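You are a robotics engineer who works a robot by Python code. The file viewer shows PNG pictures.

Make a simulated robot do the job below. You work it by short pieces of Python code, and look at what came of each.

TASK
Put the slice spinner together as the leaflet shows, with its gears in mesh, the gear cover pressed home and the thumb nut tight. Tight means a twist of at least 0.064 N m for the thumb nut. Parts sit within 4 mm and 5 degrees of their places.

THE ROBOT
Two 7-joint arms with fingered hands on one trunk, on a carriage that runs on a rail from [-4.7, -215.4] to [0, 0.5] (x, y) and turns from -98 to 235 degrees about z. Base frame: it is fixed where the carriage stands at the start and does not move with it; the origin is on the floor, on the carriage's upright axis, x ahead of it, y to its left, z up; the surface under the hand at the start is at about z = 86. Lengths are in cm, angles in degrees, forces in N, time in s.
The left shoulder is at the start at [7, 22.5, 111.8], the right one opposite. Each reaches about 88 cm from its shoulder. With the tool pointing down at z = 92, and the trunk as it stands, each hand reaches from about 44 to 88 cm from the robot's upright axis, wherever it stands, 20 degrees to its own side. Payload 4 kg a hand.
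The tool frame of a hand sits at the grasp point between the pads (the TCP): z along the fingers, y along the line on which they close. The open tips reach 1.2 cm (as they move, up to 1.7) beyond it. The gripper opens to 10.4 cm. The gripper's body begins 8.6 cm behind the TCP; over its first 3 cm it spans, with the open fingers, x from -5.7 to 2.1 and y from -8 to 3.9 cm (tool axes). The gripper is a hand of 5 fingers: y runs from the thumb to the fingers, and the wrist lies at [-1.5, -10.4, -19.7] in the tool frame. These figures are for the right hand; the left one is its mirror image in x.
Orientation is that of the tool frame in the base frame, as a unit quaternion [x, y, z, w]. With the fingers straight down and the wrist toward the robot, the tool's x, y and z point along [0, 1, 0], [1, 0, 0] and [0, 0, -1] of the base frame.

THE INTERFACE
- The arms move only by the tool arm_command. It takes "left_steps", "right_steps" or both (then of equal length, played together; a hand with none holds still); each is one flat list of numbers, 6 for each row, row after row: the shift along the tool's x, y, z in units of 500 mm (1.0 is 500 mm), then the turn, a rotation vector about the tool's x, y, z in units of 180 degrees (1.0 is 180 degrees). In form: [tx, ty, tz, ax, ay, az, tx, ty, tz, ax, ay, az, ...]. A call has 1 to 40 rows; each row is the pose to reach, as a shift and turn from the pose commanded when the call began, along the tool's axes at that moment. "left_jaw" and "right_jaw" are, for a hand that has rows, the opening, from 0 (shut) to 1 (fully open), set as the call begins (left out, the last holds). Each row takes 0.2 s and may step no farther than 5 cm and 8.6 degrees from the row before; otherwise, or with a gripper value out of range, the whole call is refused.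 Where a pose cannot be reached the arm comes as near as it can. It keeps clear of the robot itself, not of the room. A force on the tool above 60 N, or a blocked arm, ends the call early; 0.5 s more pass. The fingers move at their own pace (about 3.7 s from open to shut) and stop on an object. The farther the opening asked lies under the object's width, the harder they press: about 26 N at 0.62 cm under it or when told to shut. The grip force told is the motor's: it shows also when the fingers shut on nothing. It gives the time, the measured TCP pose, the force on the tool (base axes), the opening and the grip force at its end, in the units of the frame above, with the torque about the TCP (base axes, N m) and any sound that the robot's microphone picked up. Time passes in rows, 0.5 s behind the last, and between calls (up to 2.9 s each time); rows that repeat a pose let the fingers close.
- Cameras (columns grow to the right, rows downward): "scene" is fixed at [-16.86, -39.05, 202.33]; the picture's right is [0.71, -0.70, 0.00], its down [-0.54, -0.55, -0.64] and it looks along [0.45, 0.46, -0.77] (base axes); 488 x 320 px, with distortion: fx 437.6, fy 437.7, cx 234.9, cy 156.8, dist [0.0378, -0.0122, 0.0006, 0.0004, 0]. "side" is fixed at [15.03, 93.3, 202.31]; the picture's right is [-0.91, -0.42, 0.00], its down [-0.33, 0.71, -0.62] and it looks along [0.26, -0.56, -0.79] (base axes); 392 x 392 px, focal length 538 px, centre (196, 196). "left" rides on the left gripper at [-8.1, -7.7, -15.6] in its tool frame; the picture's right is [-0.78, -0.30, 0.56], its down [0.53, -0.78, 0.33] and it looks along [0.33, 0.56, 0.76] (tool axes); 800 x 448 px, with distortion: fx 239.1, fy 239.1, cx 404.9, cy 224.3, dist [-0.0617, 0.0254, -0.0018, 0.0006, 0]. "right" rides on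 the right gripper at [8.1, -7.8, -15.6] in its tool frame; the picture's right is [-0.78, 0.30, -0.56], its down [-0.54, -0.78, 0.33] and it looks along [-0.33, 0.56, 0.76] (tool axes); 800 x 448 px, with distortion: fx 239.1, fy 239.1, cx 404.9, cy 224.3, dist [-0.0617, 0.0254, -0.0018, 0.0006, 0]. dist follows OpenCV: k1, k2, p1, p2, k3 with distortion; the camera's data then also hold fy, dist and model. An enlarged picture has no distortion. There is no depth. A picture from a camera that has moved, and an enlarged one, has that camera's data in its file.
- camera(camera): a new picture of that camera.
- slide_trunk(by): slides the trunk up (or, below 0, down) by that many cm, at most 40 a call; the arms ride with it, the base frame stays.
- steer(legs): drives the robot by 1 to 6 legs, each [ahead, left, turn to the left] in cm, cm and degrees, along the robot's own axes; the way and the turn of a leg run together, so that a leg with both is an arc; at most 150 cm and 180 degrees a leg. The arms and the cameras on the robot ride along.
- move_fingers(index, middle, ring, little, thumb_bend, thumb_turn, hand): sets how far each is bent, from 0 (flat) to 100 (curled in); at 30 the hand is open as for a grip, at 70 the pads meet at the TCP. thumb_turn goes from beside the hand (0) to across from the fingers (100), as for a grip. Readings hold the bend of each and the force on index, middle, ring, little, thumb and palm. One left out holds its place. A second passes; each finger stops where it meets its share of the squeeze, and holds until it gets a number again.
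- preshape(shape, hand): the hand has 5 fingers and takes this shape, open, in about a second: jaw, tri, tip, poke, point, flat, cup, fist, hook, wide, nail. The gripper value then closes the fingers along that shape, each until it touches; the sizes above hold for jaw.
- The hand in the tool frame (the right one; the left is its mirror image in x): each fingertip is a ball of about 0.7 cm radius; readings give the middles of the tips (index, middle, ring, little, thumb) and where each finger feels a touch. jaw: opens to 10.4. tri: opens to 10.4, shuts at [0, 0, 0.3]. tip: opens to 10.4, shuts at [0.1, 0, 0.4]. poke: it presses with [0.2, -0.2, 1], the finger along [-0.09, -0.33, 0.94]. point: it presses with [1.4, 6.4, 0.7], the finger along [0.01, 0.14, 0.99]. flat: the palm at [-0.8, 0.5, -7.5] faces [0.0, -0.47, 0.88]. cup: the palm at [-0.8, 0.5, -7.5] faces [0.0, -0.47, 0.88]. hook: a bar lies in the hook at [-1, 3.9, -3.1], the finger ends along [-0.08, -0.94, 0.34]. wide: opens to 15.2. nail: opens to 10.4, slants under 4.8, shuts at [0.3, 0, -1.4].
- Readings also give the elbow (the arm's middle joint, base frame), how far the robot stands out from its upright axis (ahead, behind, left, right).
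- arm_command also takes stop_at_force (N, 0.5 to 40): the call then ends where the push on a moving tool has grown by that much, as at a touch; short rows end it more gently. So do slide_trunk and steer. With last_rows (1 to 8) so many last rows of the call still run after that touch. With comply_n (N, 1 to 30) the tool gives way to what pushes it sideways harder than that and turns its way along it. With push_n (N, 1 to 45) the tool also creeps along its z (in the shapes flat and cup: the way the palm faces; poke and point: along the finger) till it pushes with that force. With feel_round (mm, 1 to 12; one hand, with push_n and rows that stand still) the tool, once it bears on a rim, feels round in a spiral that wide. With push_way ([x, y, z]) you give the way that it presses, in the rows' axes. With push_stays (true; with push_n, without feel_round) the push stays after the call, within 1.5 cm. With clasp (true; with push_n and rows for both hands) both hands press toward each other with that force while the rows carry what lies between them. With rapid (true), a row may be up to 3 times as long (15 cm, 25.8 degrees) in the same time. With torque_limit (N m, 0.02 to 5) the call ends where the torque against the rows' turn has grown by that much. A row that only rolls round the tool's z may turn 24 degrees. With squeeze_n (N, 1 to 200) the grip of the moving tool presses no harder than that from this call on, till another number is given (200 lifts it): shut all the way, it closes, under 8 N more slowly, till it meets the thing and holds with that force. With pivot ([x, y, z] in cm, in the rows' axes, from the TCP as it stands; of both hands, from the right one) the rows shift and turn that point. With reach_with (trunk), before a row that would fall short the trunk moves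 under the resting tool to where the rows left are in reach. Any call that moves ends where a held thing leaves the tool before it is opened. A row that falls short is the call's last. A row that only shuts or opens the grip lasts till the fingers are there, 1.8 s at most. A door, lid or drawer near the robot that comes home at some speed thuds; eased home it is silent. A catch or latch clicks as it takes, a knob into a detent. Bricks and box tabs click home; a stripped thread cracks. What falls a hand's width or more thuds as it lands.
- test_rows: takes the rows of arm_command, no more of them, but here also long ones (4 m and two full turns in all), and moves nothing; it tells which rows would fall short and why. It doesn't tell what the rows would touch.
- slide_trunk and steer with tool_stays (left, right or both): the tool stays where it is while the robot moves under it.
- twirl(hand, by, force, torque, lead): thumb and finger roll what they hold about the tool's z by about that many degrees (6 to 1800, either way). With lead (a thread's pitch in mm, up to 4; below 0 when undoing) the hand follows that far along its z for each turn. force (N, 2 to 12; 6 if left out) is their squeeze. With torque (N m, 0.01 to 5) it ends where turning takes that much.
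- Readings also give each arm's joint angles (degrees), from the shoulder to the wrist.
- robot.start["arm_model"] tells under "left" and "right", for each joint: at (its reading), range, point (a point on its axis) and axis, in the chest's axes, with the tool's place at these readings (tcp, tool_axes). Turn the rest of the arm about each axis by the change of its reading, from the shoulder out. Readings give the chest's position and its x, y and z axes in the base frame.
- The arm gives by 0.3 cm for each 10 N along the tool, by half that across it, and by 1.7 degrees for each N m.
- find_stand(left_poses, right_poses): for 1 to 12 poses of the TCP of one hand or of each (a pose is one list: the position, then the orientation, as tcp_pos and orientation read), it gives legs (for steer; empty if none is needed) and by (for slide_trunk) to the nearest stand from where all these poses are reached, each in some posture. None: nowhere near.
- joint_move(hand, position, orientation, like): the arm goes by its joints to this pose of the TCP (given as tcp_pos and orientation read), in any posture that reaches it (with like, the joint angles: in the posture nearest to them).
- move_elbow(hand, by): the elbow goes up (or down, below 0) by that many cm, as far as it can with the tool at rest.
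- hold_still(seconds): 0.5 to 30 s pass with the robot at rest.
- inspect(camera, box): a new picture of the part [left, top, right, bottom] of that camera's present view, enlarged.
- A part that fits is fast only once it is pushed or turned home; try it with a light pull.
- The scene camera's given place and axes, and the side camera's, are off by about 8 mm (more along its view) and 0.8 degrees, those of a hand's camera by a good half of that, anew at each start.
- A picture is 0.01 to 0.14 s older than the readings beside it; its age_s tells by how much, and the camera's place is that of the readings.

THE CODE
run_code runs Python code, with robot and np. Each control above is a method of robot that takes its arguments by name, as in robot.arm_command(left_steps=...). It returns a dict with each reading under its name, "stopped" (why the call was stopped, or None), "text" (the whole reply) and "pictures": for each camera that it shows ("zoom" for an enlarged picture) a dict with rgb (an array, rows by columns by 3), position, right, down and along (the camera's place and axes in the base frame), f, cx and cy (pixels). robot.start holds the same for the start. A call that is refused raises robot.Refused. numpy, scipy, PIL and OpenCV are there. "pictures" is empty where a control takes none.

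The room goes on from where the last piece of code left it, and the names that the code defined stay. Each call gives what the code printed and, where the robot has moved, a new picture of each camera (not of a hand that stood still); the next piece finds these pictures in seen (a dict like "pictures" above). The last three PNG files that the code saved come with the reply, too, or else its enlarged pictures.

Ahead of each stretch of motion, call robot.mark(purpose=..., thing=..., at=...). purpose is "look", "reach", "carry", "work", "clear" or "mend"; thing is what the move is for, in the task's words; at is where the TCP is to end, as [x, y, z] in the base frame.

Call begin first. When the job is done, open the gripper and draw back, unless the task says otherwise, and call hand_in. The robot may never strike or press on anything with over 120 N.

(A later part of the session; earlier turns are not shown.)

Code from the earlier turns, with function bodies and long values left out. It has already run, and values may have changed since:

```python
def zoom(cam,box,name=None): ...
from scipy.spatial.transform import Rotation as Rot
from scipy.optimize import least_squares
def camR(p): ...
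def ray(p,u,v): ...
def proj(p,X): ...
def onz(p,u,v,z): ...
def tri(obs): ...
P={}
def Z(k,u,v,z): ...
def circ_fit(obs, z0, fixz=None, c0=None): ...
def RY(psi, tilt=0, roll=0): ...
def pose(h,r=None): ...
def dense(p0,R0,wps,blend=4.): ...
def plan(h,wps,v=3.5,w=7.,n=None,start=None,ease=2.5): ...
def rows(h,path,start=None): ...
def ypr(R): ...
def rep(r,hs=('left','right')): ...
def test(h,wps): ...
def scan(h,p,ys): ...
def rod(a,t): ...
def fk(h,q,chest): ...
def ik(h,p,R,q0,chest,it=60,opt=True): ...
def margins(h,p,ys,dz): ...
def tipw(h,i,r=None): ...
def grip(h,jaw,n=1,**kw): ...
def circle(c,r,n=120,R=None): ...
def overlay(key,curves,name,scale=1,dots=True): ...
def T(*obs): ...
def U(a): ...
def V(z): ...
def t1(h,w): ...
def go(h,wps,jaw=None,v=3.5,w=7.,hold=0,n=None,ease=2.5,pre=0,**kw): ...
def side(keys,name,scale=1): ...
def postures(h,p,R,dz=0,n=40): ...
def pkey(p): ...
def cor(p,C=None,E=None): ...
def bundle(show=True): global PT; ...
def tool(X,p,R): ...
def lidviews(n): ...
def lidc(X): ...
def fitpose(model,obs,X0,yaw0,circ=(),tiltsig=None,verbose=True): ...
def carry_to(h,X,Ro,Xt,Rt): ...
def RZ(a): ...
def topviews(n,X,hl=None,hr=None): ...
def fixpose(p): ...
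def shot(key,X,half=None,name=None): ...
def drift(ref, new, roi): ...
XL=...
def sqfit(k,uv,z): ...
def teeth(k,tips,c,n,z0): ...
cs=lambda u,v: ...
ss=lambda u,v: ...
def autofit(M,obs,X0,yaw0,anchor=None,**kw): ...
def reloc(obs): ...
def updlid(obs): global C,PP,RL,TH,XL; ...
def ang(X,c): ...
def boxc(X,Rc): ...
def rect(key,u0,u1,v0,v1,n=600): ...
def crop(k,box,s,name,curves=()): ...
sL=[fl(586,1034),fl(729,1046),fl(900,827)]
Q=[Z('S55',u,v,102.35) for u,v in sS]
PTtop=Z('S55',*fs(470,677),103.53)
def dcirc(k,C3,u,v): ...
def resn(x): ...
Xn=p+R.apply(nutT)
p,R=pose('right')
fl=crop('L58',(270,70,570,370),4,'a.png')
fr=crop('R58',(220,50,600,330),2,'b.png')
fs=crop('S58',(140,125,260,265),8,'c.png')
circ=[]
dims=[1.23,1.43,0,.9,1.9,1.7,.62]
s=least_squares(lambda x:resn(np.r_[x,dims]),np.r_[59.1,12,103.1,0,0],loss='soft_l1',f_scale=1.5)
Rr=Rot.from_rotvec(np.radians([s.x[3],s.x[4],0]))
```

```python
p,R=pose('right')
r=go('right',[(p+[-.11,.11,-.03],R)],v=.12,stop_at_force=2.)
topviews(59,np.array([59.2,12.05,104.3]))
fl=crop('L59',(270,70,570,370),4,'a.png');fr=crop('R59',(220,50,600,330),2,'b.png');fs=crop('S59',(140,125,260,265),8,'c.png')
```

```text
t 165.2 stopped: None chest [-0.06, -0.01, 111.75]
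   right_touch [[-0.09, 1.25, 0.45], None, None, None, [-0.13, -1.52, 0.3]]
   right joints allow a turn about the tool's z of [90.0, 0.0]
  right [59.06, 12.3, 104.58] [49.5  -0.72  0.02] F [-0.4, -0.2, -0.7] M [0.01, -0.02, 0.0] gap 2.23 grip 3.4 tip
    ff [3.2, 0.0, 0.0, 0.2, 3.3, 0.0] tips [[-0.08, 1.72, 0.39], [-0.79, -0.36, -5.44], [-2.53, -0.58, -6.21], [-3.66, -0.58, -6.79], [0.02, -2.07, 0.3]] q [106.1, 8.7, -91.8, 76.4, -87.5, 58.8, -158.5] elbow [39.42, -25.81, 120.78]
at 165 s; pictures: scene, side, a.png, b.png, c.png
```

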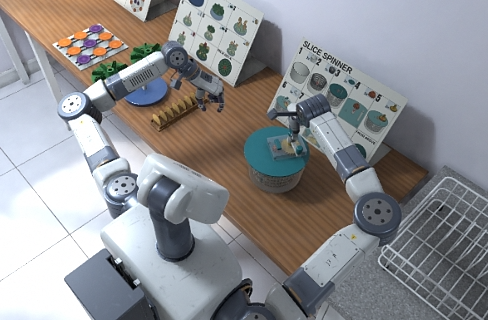

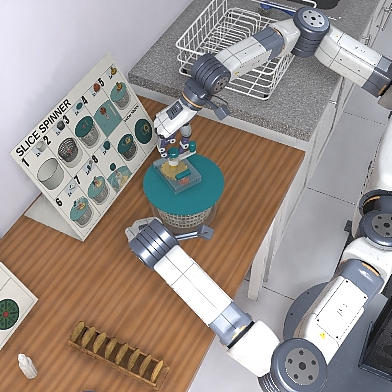

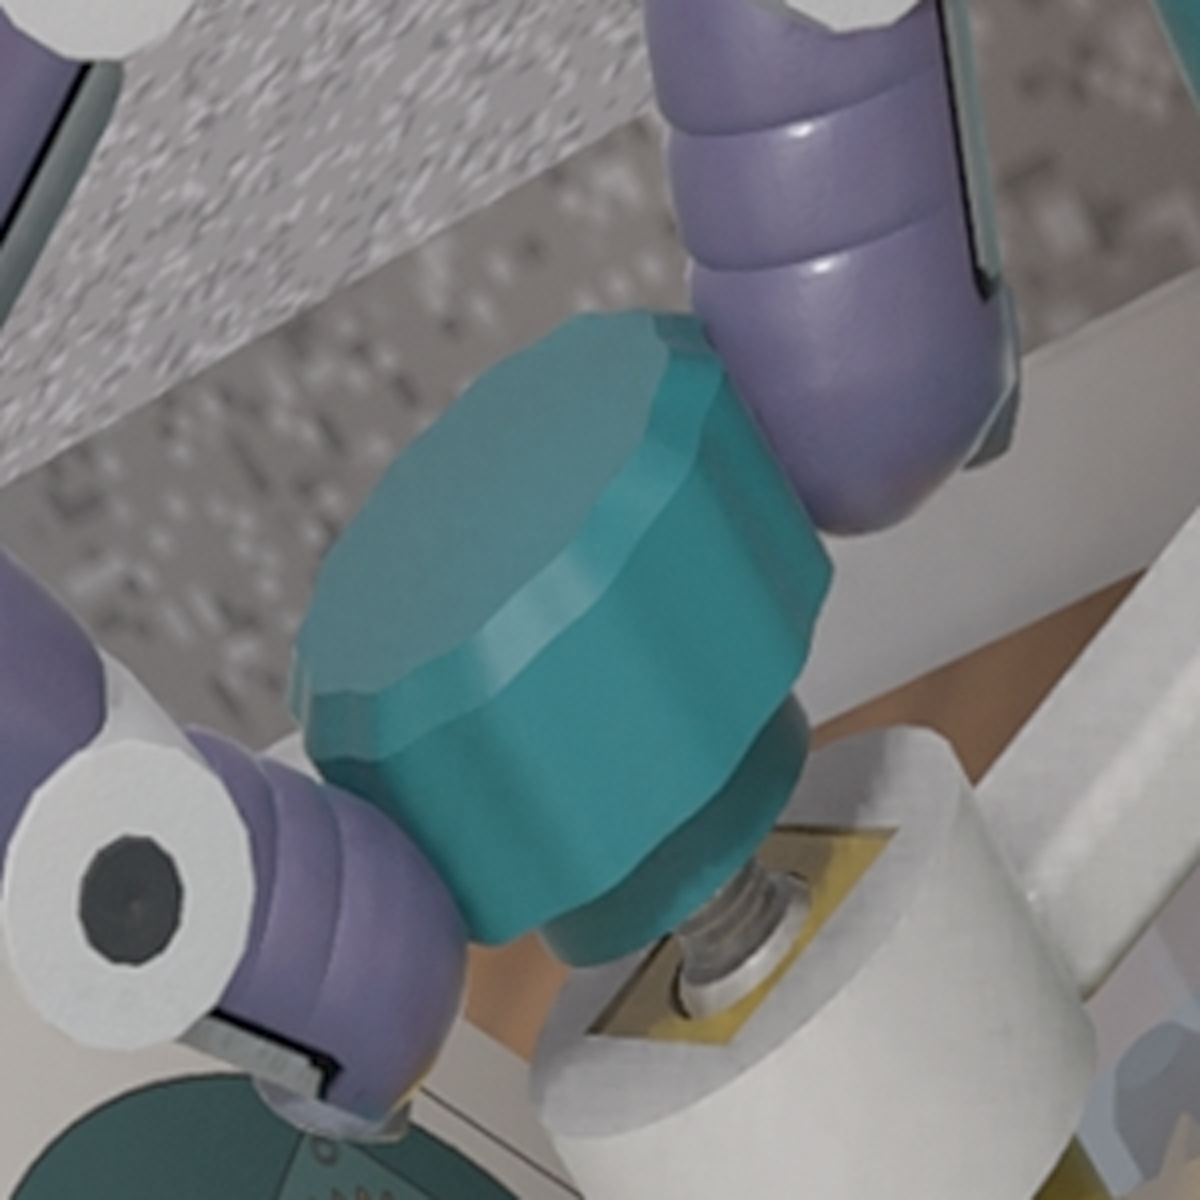

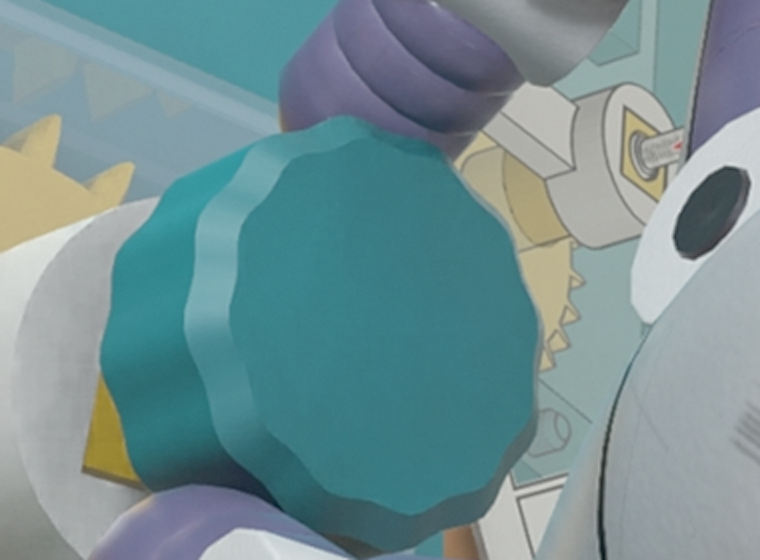

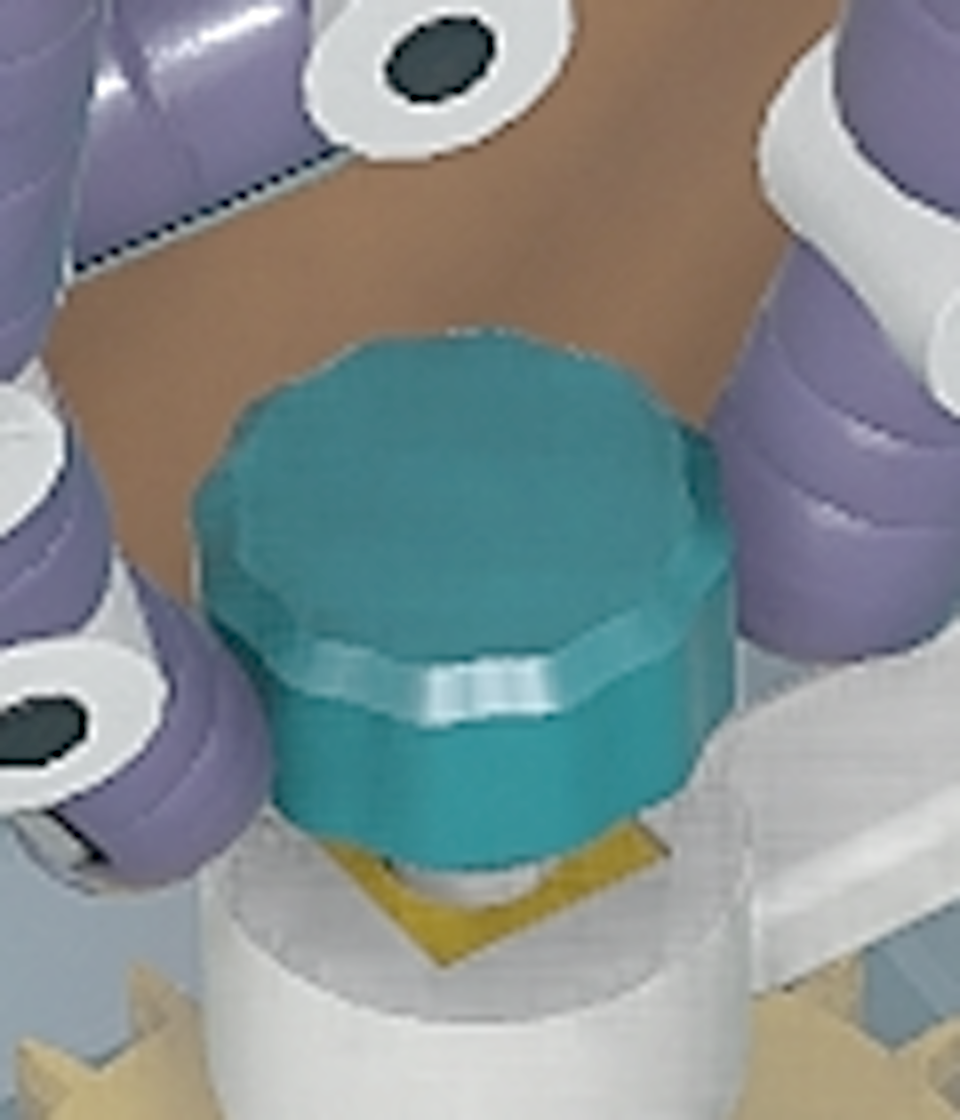

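```python
p,R=pose('right')
r=go('right',[(p+[0,0,-.55],R)],v=.1,stop_at_force=2.)
topviews(60,np.array([59.2,12.05,104.3]))
fl=crop('L60',(270,70,570,370),4,'a.png');fr=crop('R60',(200,50,580,330),2,'b.png');fs=crop('S60',(140,125,260,265),8,'c.png')
```

```text
t 167.3 stopped: stopped in row 8 (right hand): the force on the tool changed by as much as was asked; the commanded pose now lies on the row's line, as far along as the tool got chest [-0.05, -0.01, 111.75]
   right_touch [[-0.09, 1.26, 0.38], None, None, None, [-0.23, -1.33, 0.19]]
   right joints allow a turn about the tool's z of [90.0, 0.0]
   stopped in row 8 (right hand) the force on the tool changed by as much as was asked; the commanded pose now lies on the row's line, as far along as the tool got
  right [59.02, 12.31, 104.29] [49.5  -0.72  0.02] F [1.1, 0.2, 0.2] M [0.03, 0.0, 0.03] gap 2.43 grip 5.0 tip
    ff [4.3, 0.0, 0.1, 0.0, 3.8, 0.0] tips [[-0.08, 1.72, 0.39], [-0.77, -0.28, -5.64], [-2.57, -0.49, -6.36], [-3.66, -0.58, -6.79], [0.01, -2.01, 0.21]] q [105.9, 8.8, -91.9, 76.6, -87.8, 58.6, -158.3] elbow [39.75, -25.9, 121.13]
at 167 s; pictures: scene, side, a.png, b.png, c.png
```

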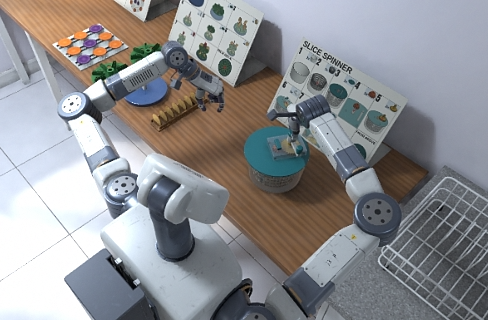

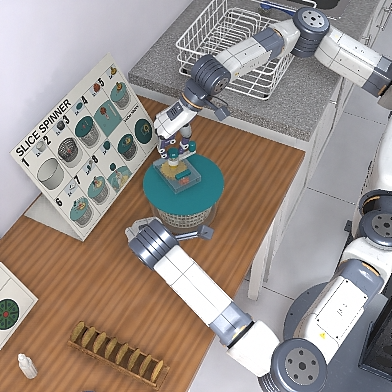

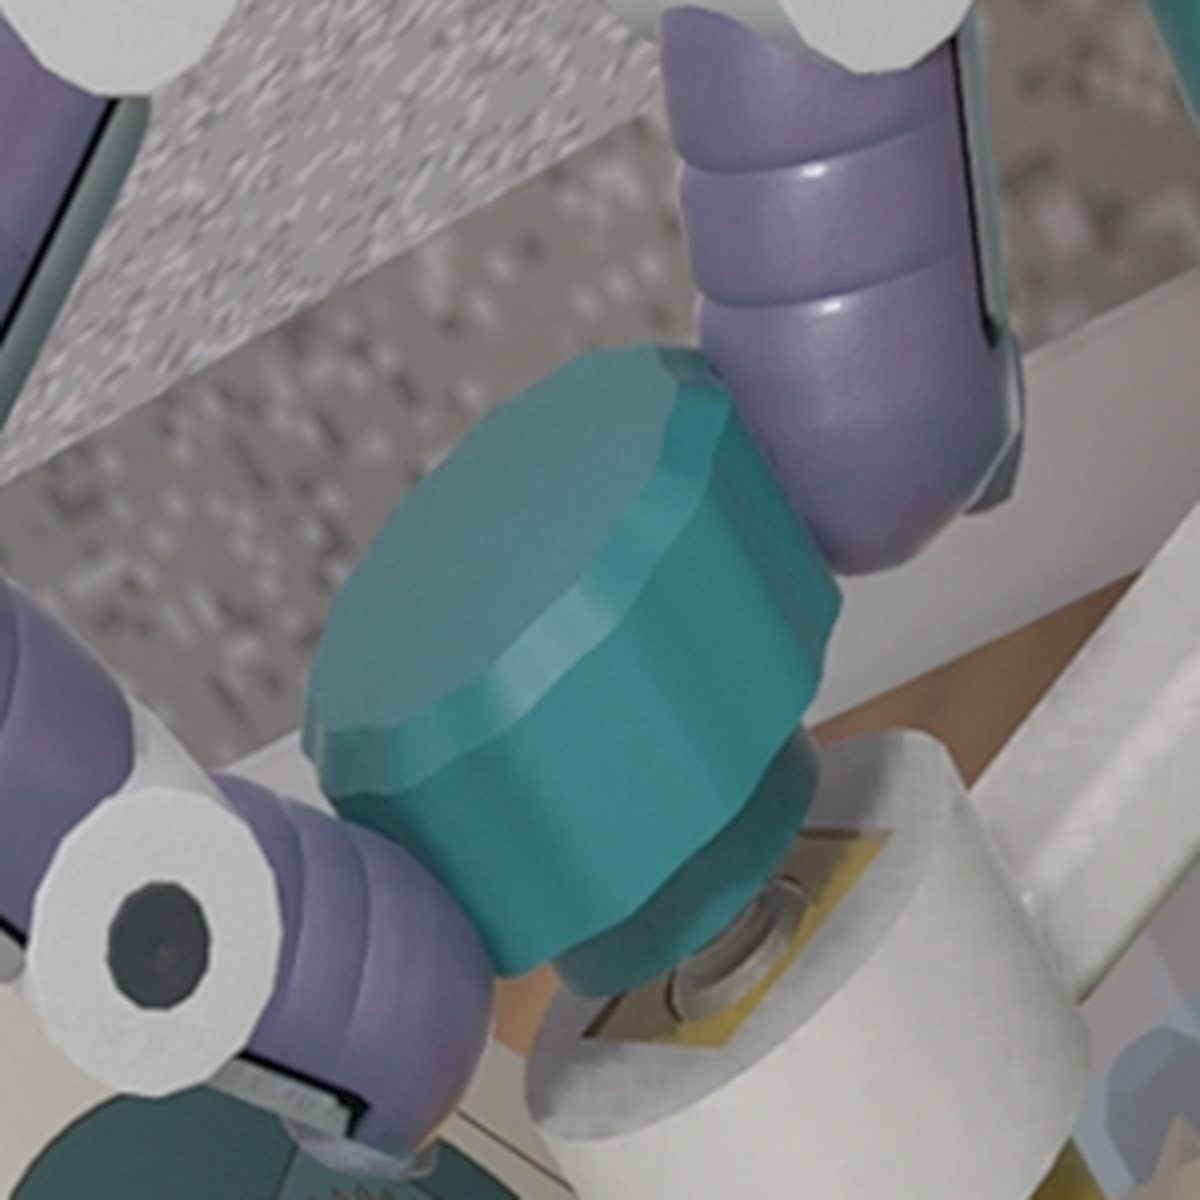

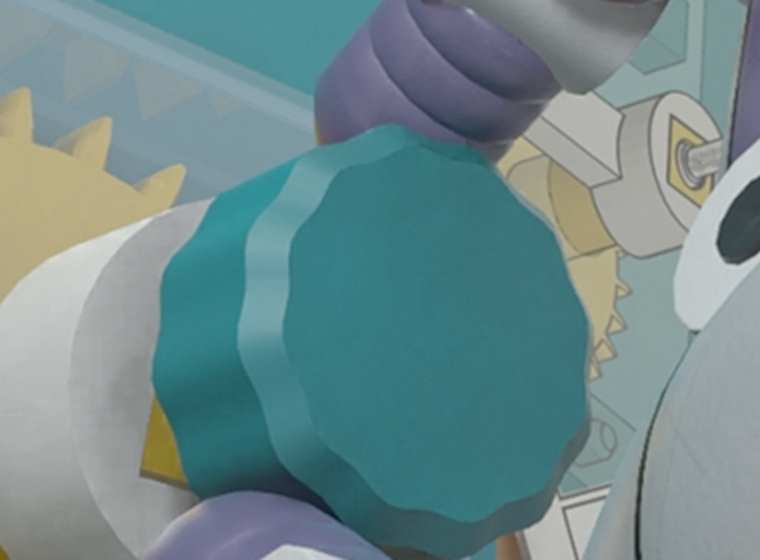

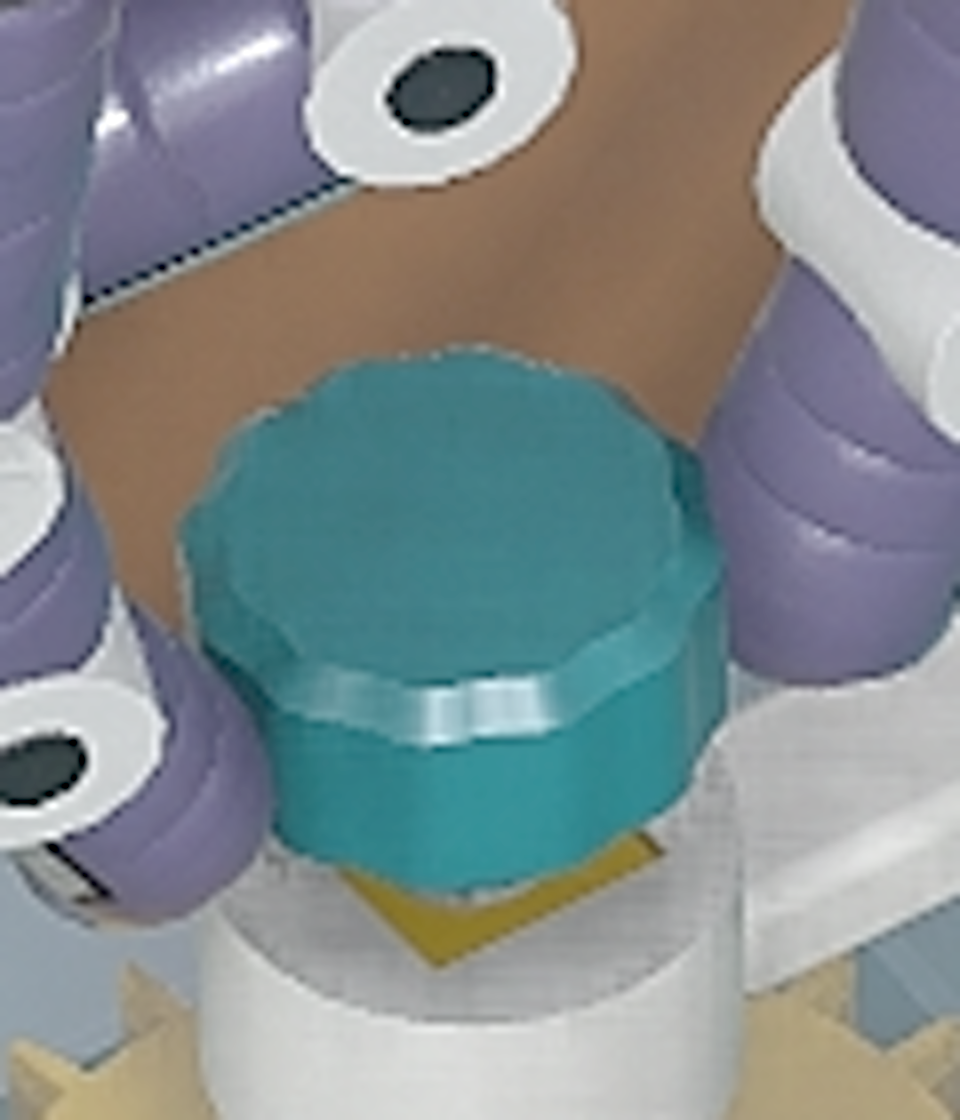

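```python
robot.mark(purpose='work',thing='thumb nut',at=[59.05,12.3,103.9])
r=rep(robot.twirl(hand='right',by=360,force=6,torque=0.1,lead=1.0),('right',))
topviews(61,np.array([59.2,12.05,104.3]))
fl=crop('L61',(270,70,570,370),4,'a.png');fr=crop('R61',(160,20,620,380),2,'b.png');fs=crop('S61',(140,125,260,265),8,'c.png')
```

```text
t 187.9 stopped: None chest [-0.06, -0.01, 111.75]
   fingers rolled 361.0
   strokes 10
  right [58.97, 12.3, 104.24] [49.5  -0.72  0.02] F [-0.5, -0.8, -0.1] M [0.0, 0.01, 0.01] gap 3.13 grip 0.1 tip
    ff [0.0, 0.1, 0.0, 0.0, 0.0, 0.0] tips [[0.66, 2.12, 0.41], [-0.8, -0.22, -4.83], [-2.51, -0.56, -5.58], [-3.7, -0.71, -6.29], [-0.6, -2.32, 0.28]] q [105.9, 8.8, -91.9, 76.7, -87.9, 58.5, -158.2] elbow [39.75, -25.9, 121.13]
at 188 s; pictures: scene, right, side, a.png, b.png, c.png
```

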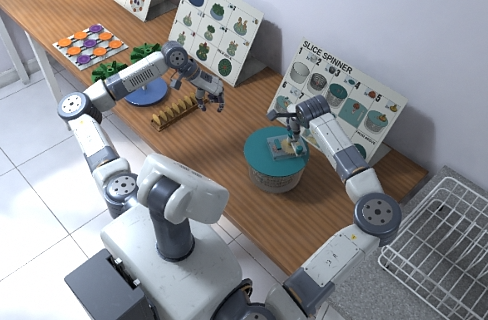

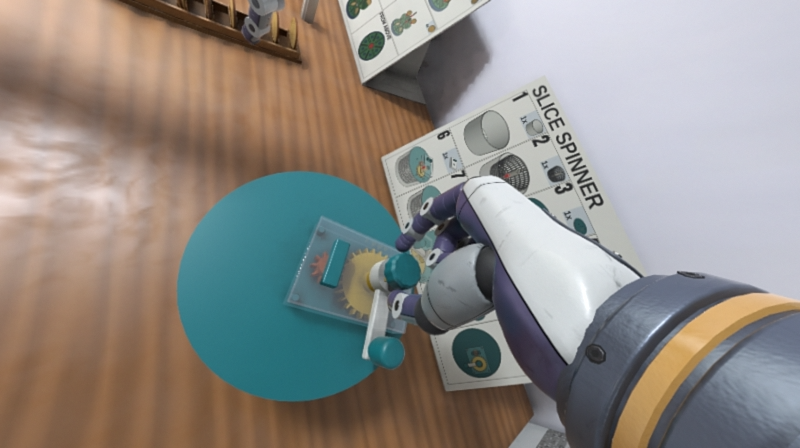

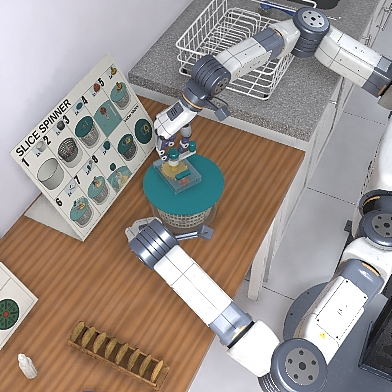

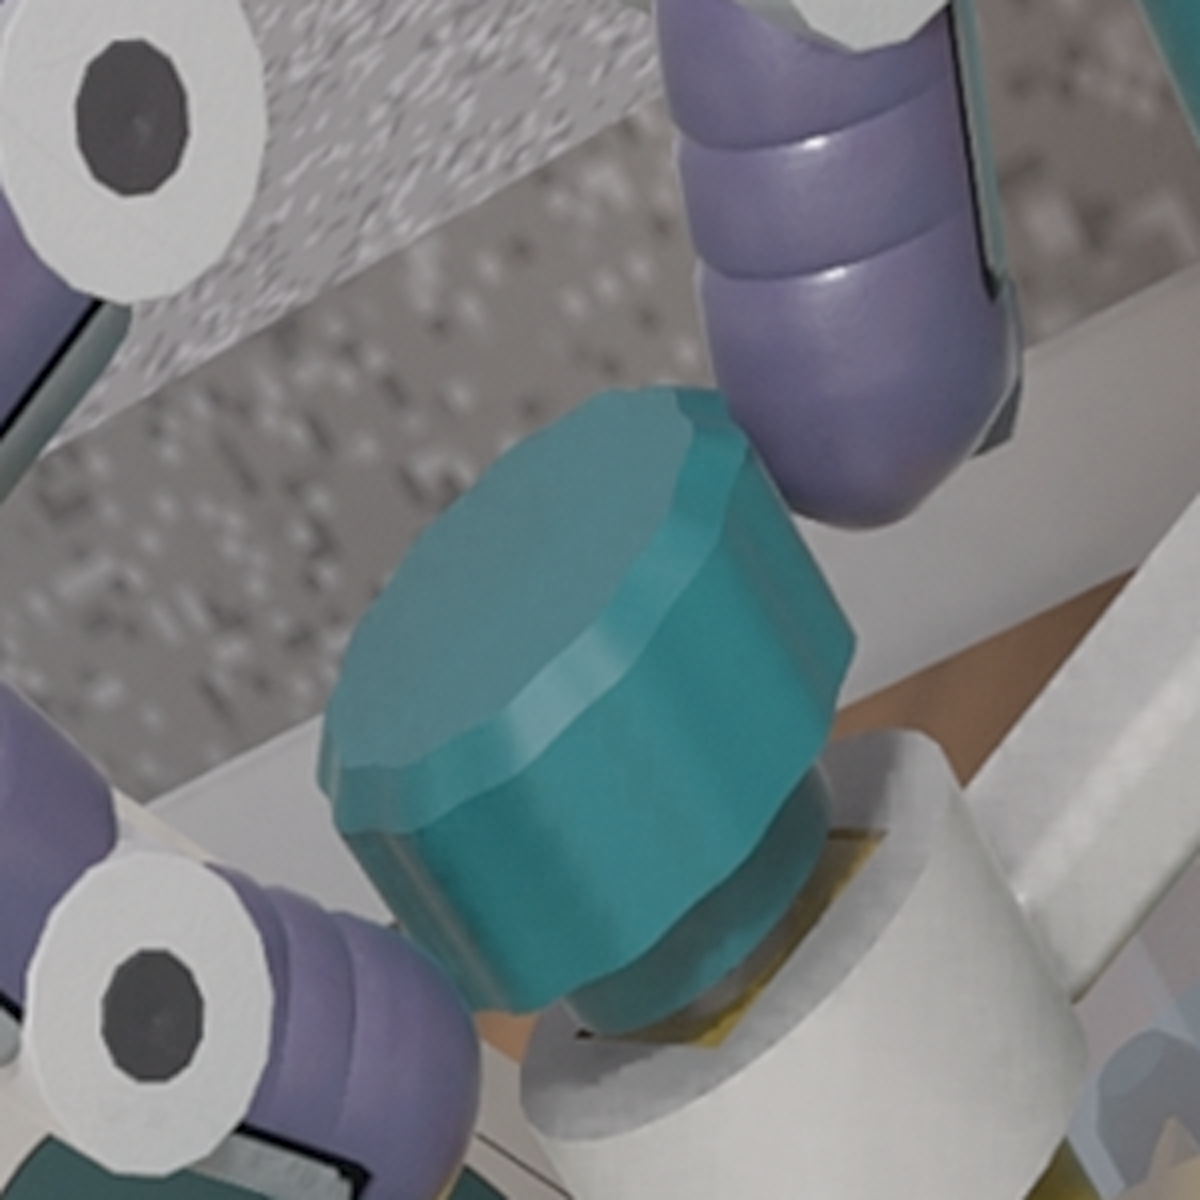

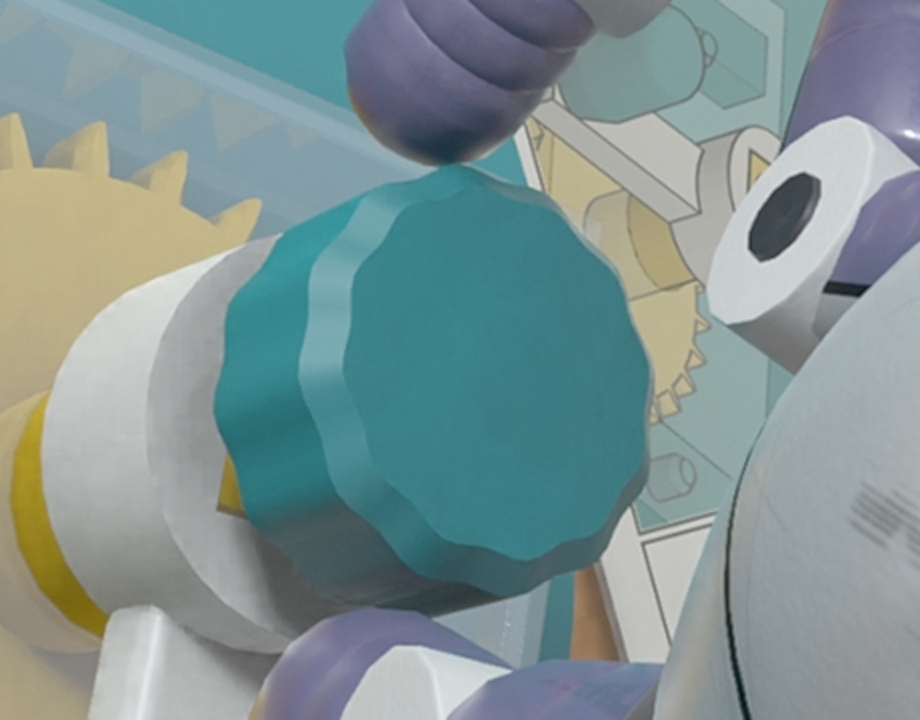

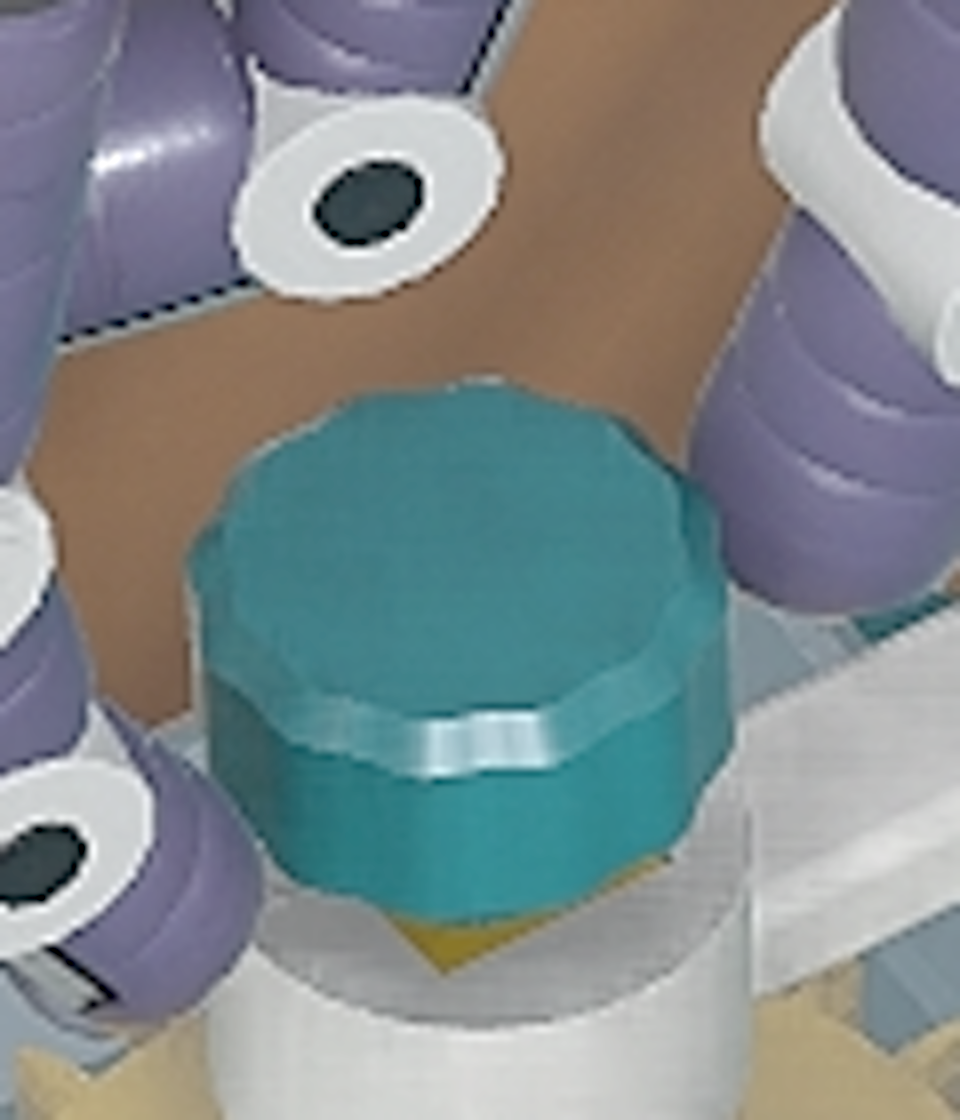

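```python
shot('L61w',XL+V(1),160); shot('S61w',XL+V(1),50)
r=rep(robot.twirl(hand='right',by=540,force=7,torque=0.1,lead=2.5),('right',))
print(r['text'][:600])
topviews(62,np.array([59.2,12.05,104.3]))
fl=crop('L62',(270,70,570,370),4,'a.png');fr=crop('R62',(160,20,620,380),2,'b.png');fs=crop('S62',(140,125,260,265),8,'c.png')
```

```text
t 218.5 stopped: None chest [-0.06, -0.01, 111.75]
   left_mean force [-0.1, -0.13, -0.08]
   right_mean force [-0.12, -0.03, -0.03]
   fingers rolled 542.0
   strokes 14
  right [59.03, 12.32, 103.83] [49.5  -0.72  0.02] F [-0.6, 0.1, 0.4] M [0.03, 0.01, -0.03] gap 2.74 grip 0.0 tip
    ff [0.0, 0.0, 0.1, 0.0, 0.1, 0.0] tips [[0.68, 2.23, 0.45], [-0.83, -0.25, -4.77], [-2.52, -0.6, -5.73], [-3.61, -0.69, -6.34], [-0.69, -2.22, 0.23]] q [105.6, 8.9, -92.1, 77.0, -88.2, 58.2, -158.0] elbow [39.68, -25.7, 120.92]
time_s: 218.5
left_tcp_pos: [50.03, 38.89, 101.69]
left_orientation: [0.939, 0.344, 0.0, 0.005]
left_ft_force: [-0.5, -0.5, -0.4]
left_mean force: [-0.1, -0.13, -0.08]
left_moment: [0.0, -0.01, 0.04]
left_finger_gap: 3.31
left_grip_force: 0.1
left_shape: tip
left_bend: [56.0, 93.0, 95.0, 96.0, 57.0, 100.0]
left_finger forces: [0.0, 0.0, 0.1, 0.0, 0.0, 0.1]
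left_fingertips: [[0.02, 2.41, 0.41], [0.94, -0.41, -4.72], [2.54, -0.71, -5.66], [3.74, -0.79, -6.16], [0.05, -2.53, 0.3]]
left_joint angles: [87.9, 80.3, -71.1, 98.3, 111.5, -74.5, -31.2]
left_elbow: [14.66, 55.47, 111.92]
right_tcp_pos: [
at 218 s; pictures: scene, right, side, a.png, b.png, c.png
```

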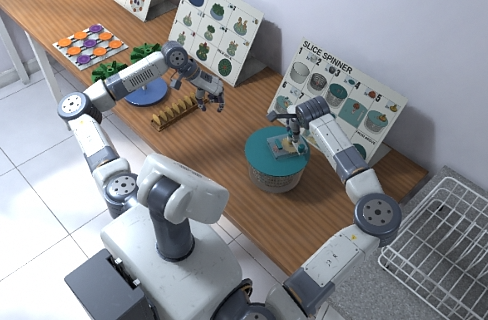

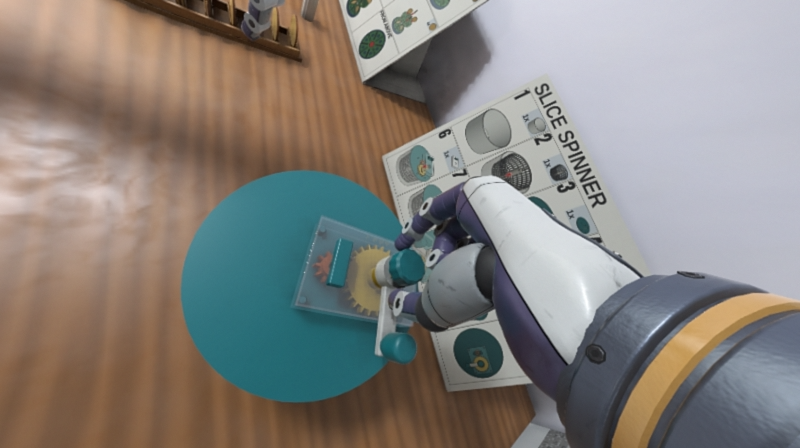

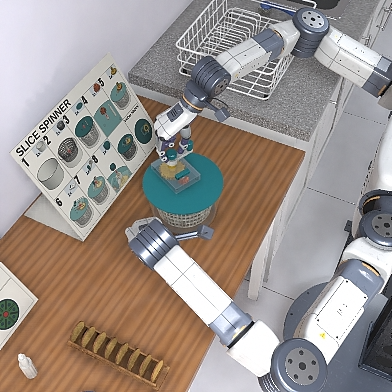

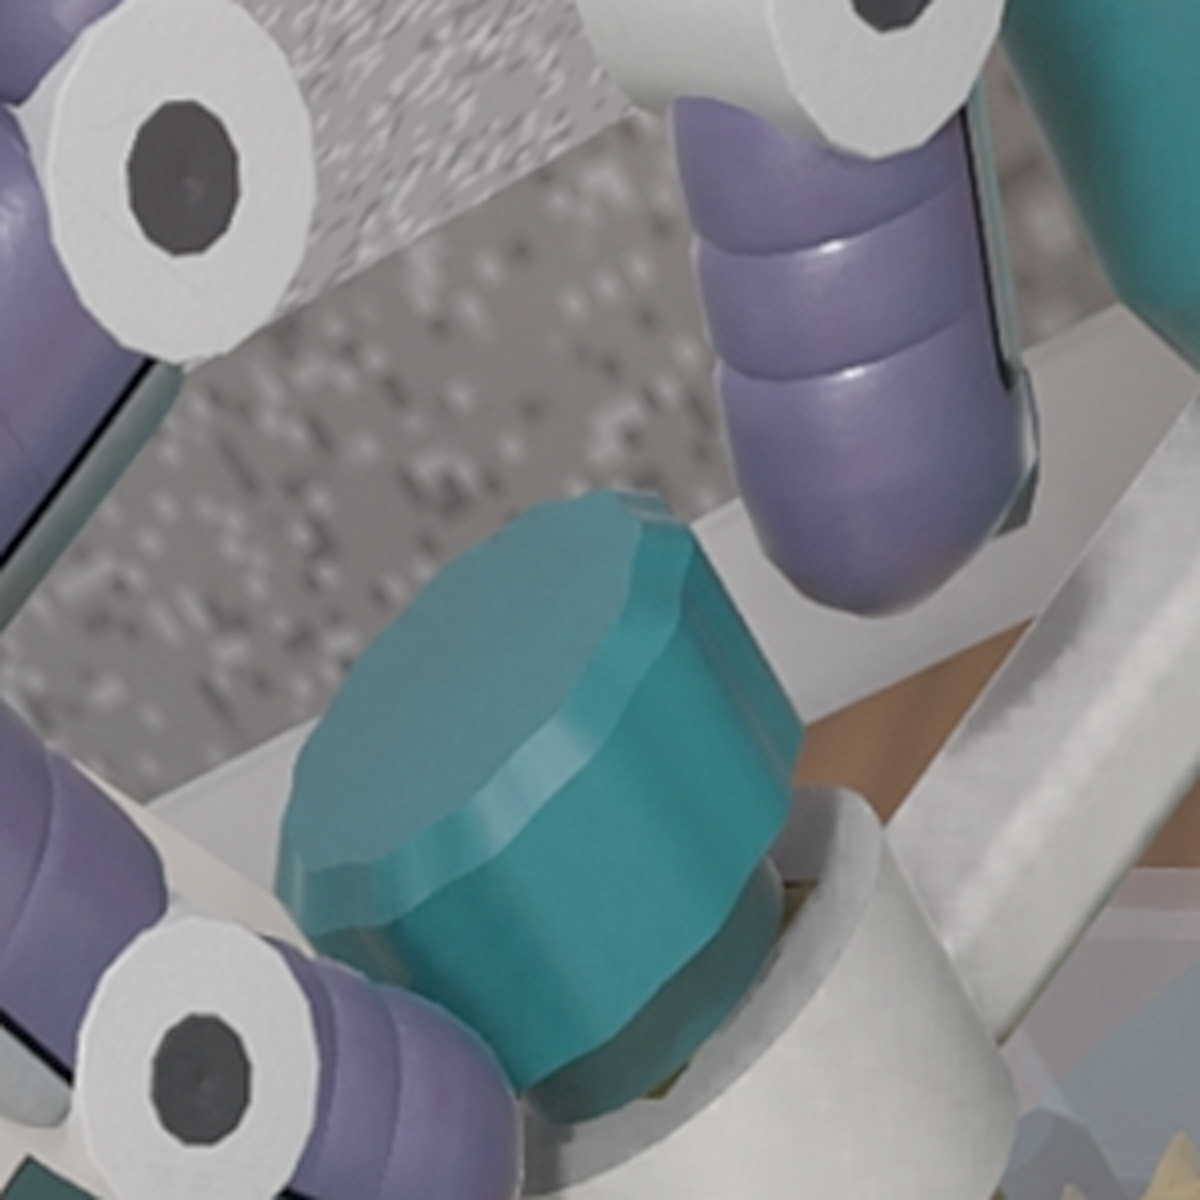

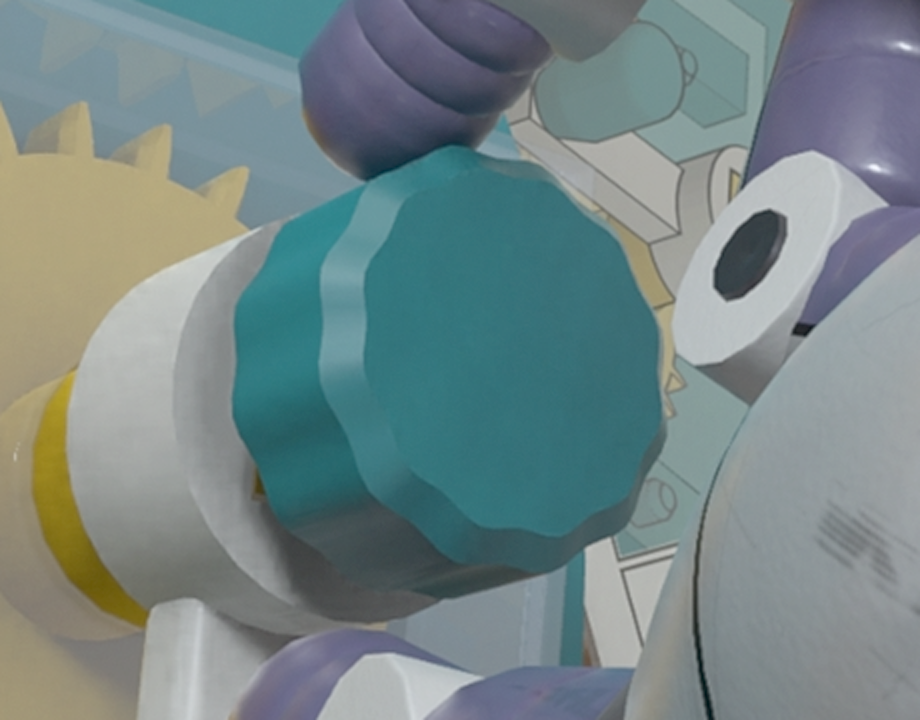

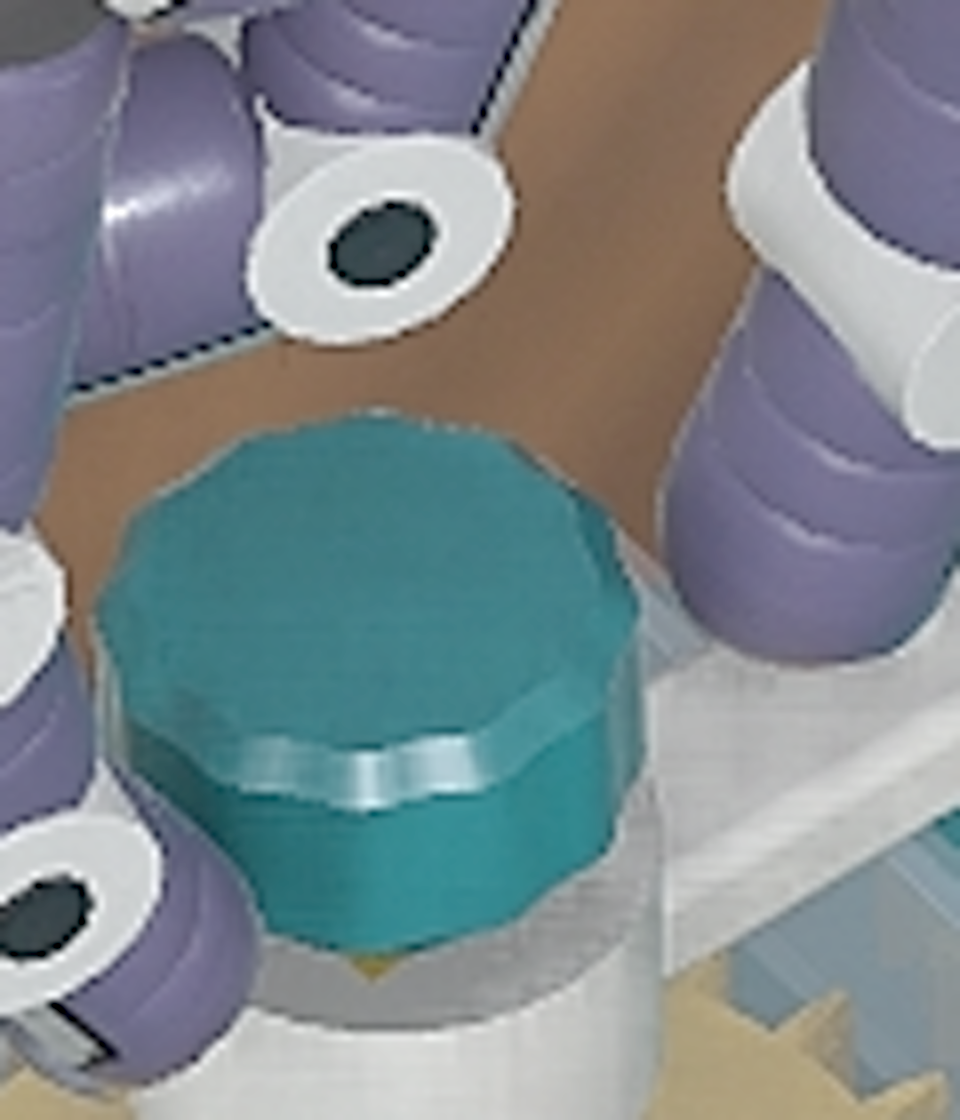

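```python
print(r['text'][600:])
shot('L62w',XL+V(1),160,'a.png'); shot('S62w',XL+V(1),50)
side(['L61w','L62w'],'a.png',1); side(['S61w','S62w'],'b.png',2)
shot('L63',np.array([59.5,12.4,102.3])); fl=crop('L63',(270,70,570,370),4,'c.png')
```

```text
59.03, 12.32, 103.83]
right_orientation: [0.346, 0.938, 0.006, 0.002]
right_ft_force: [-0.6, 0.1, 0.4]
right_mean force: [-0.12, -0.03, -0.03]
right_moment: [0.03, 0.01, -0.03]
right_finger_gap: 2.74
right_grip_force: 0.0
right_shape: tip
right_bend: [58.0, 94.0, 96.0, 97.0, 63.0, 100.0]
right_finger forces: [0.0, 0.0, 0.1, 0.0, 0.1, 0.0]
right_fingertips: [[0.68, 2.23, 0.45], [-0.83, -0.25, -4.77], [-2.52, -0.6, -5.73], [-3.61, -0.69, -6.34], [-0.69, -2.22, 0.23]]
right_joint angles: [105.6, 8.9, -92.1, 77.0, -88.2, 58.2, -158.0]
right_elbow: [39.68, -25.7, 120.92]
trunk travel left (down, up): [-61.3, 32.7]
robot x, y, heading: [-0.05, -0.24, -0.2]
stands out: [65.2, 22.8, 62.0, 237.7]
chest position: [-0.06, -0.01, 111.75]
chest axes: [[1.0, 0.0, 0.0], [0.0, 1.0, 0.0], [0.0, 0.0, 1.0]]
fingers rolled: 542.0
strokes: 14
at 218 s; pictures: a.png, b.png, c.png
```

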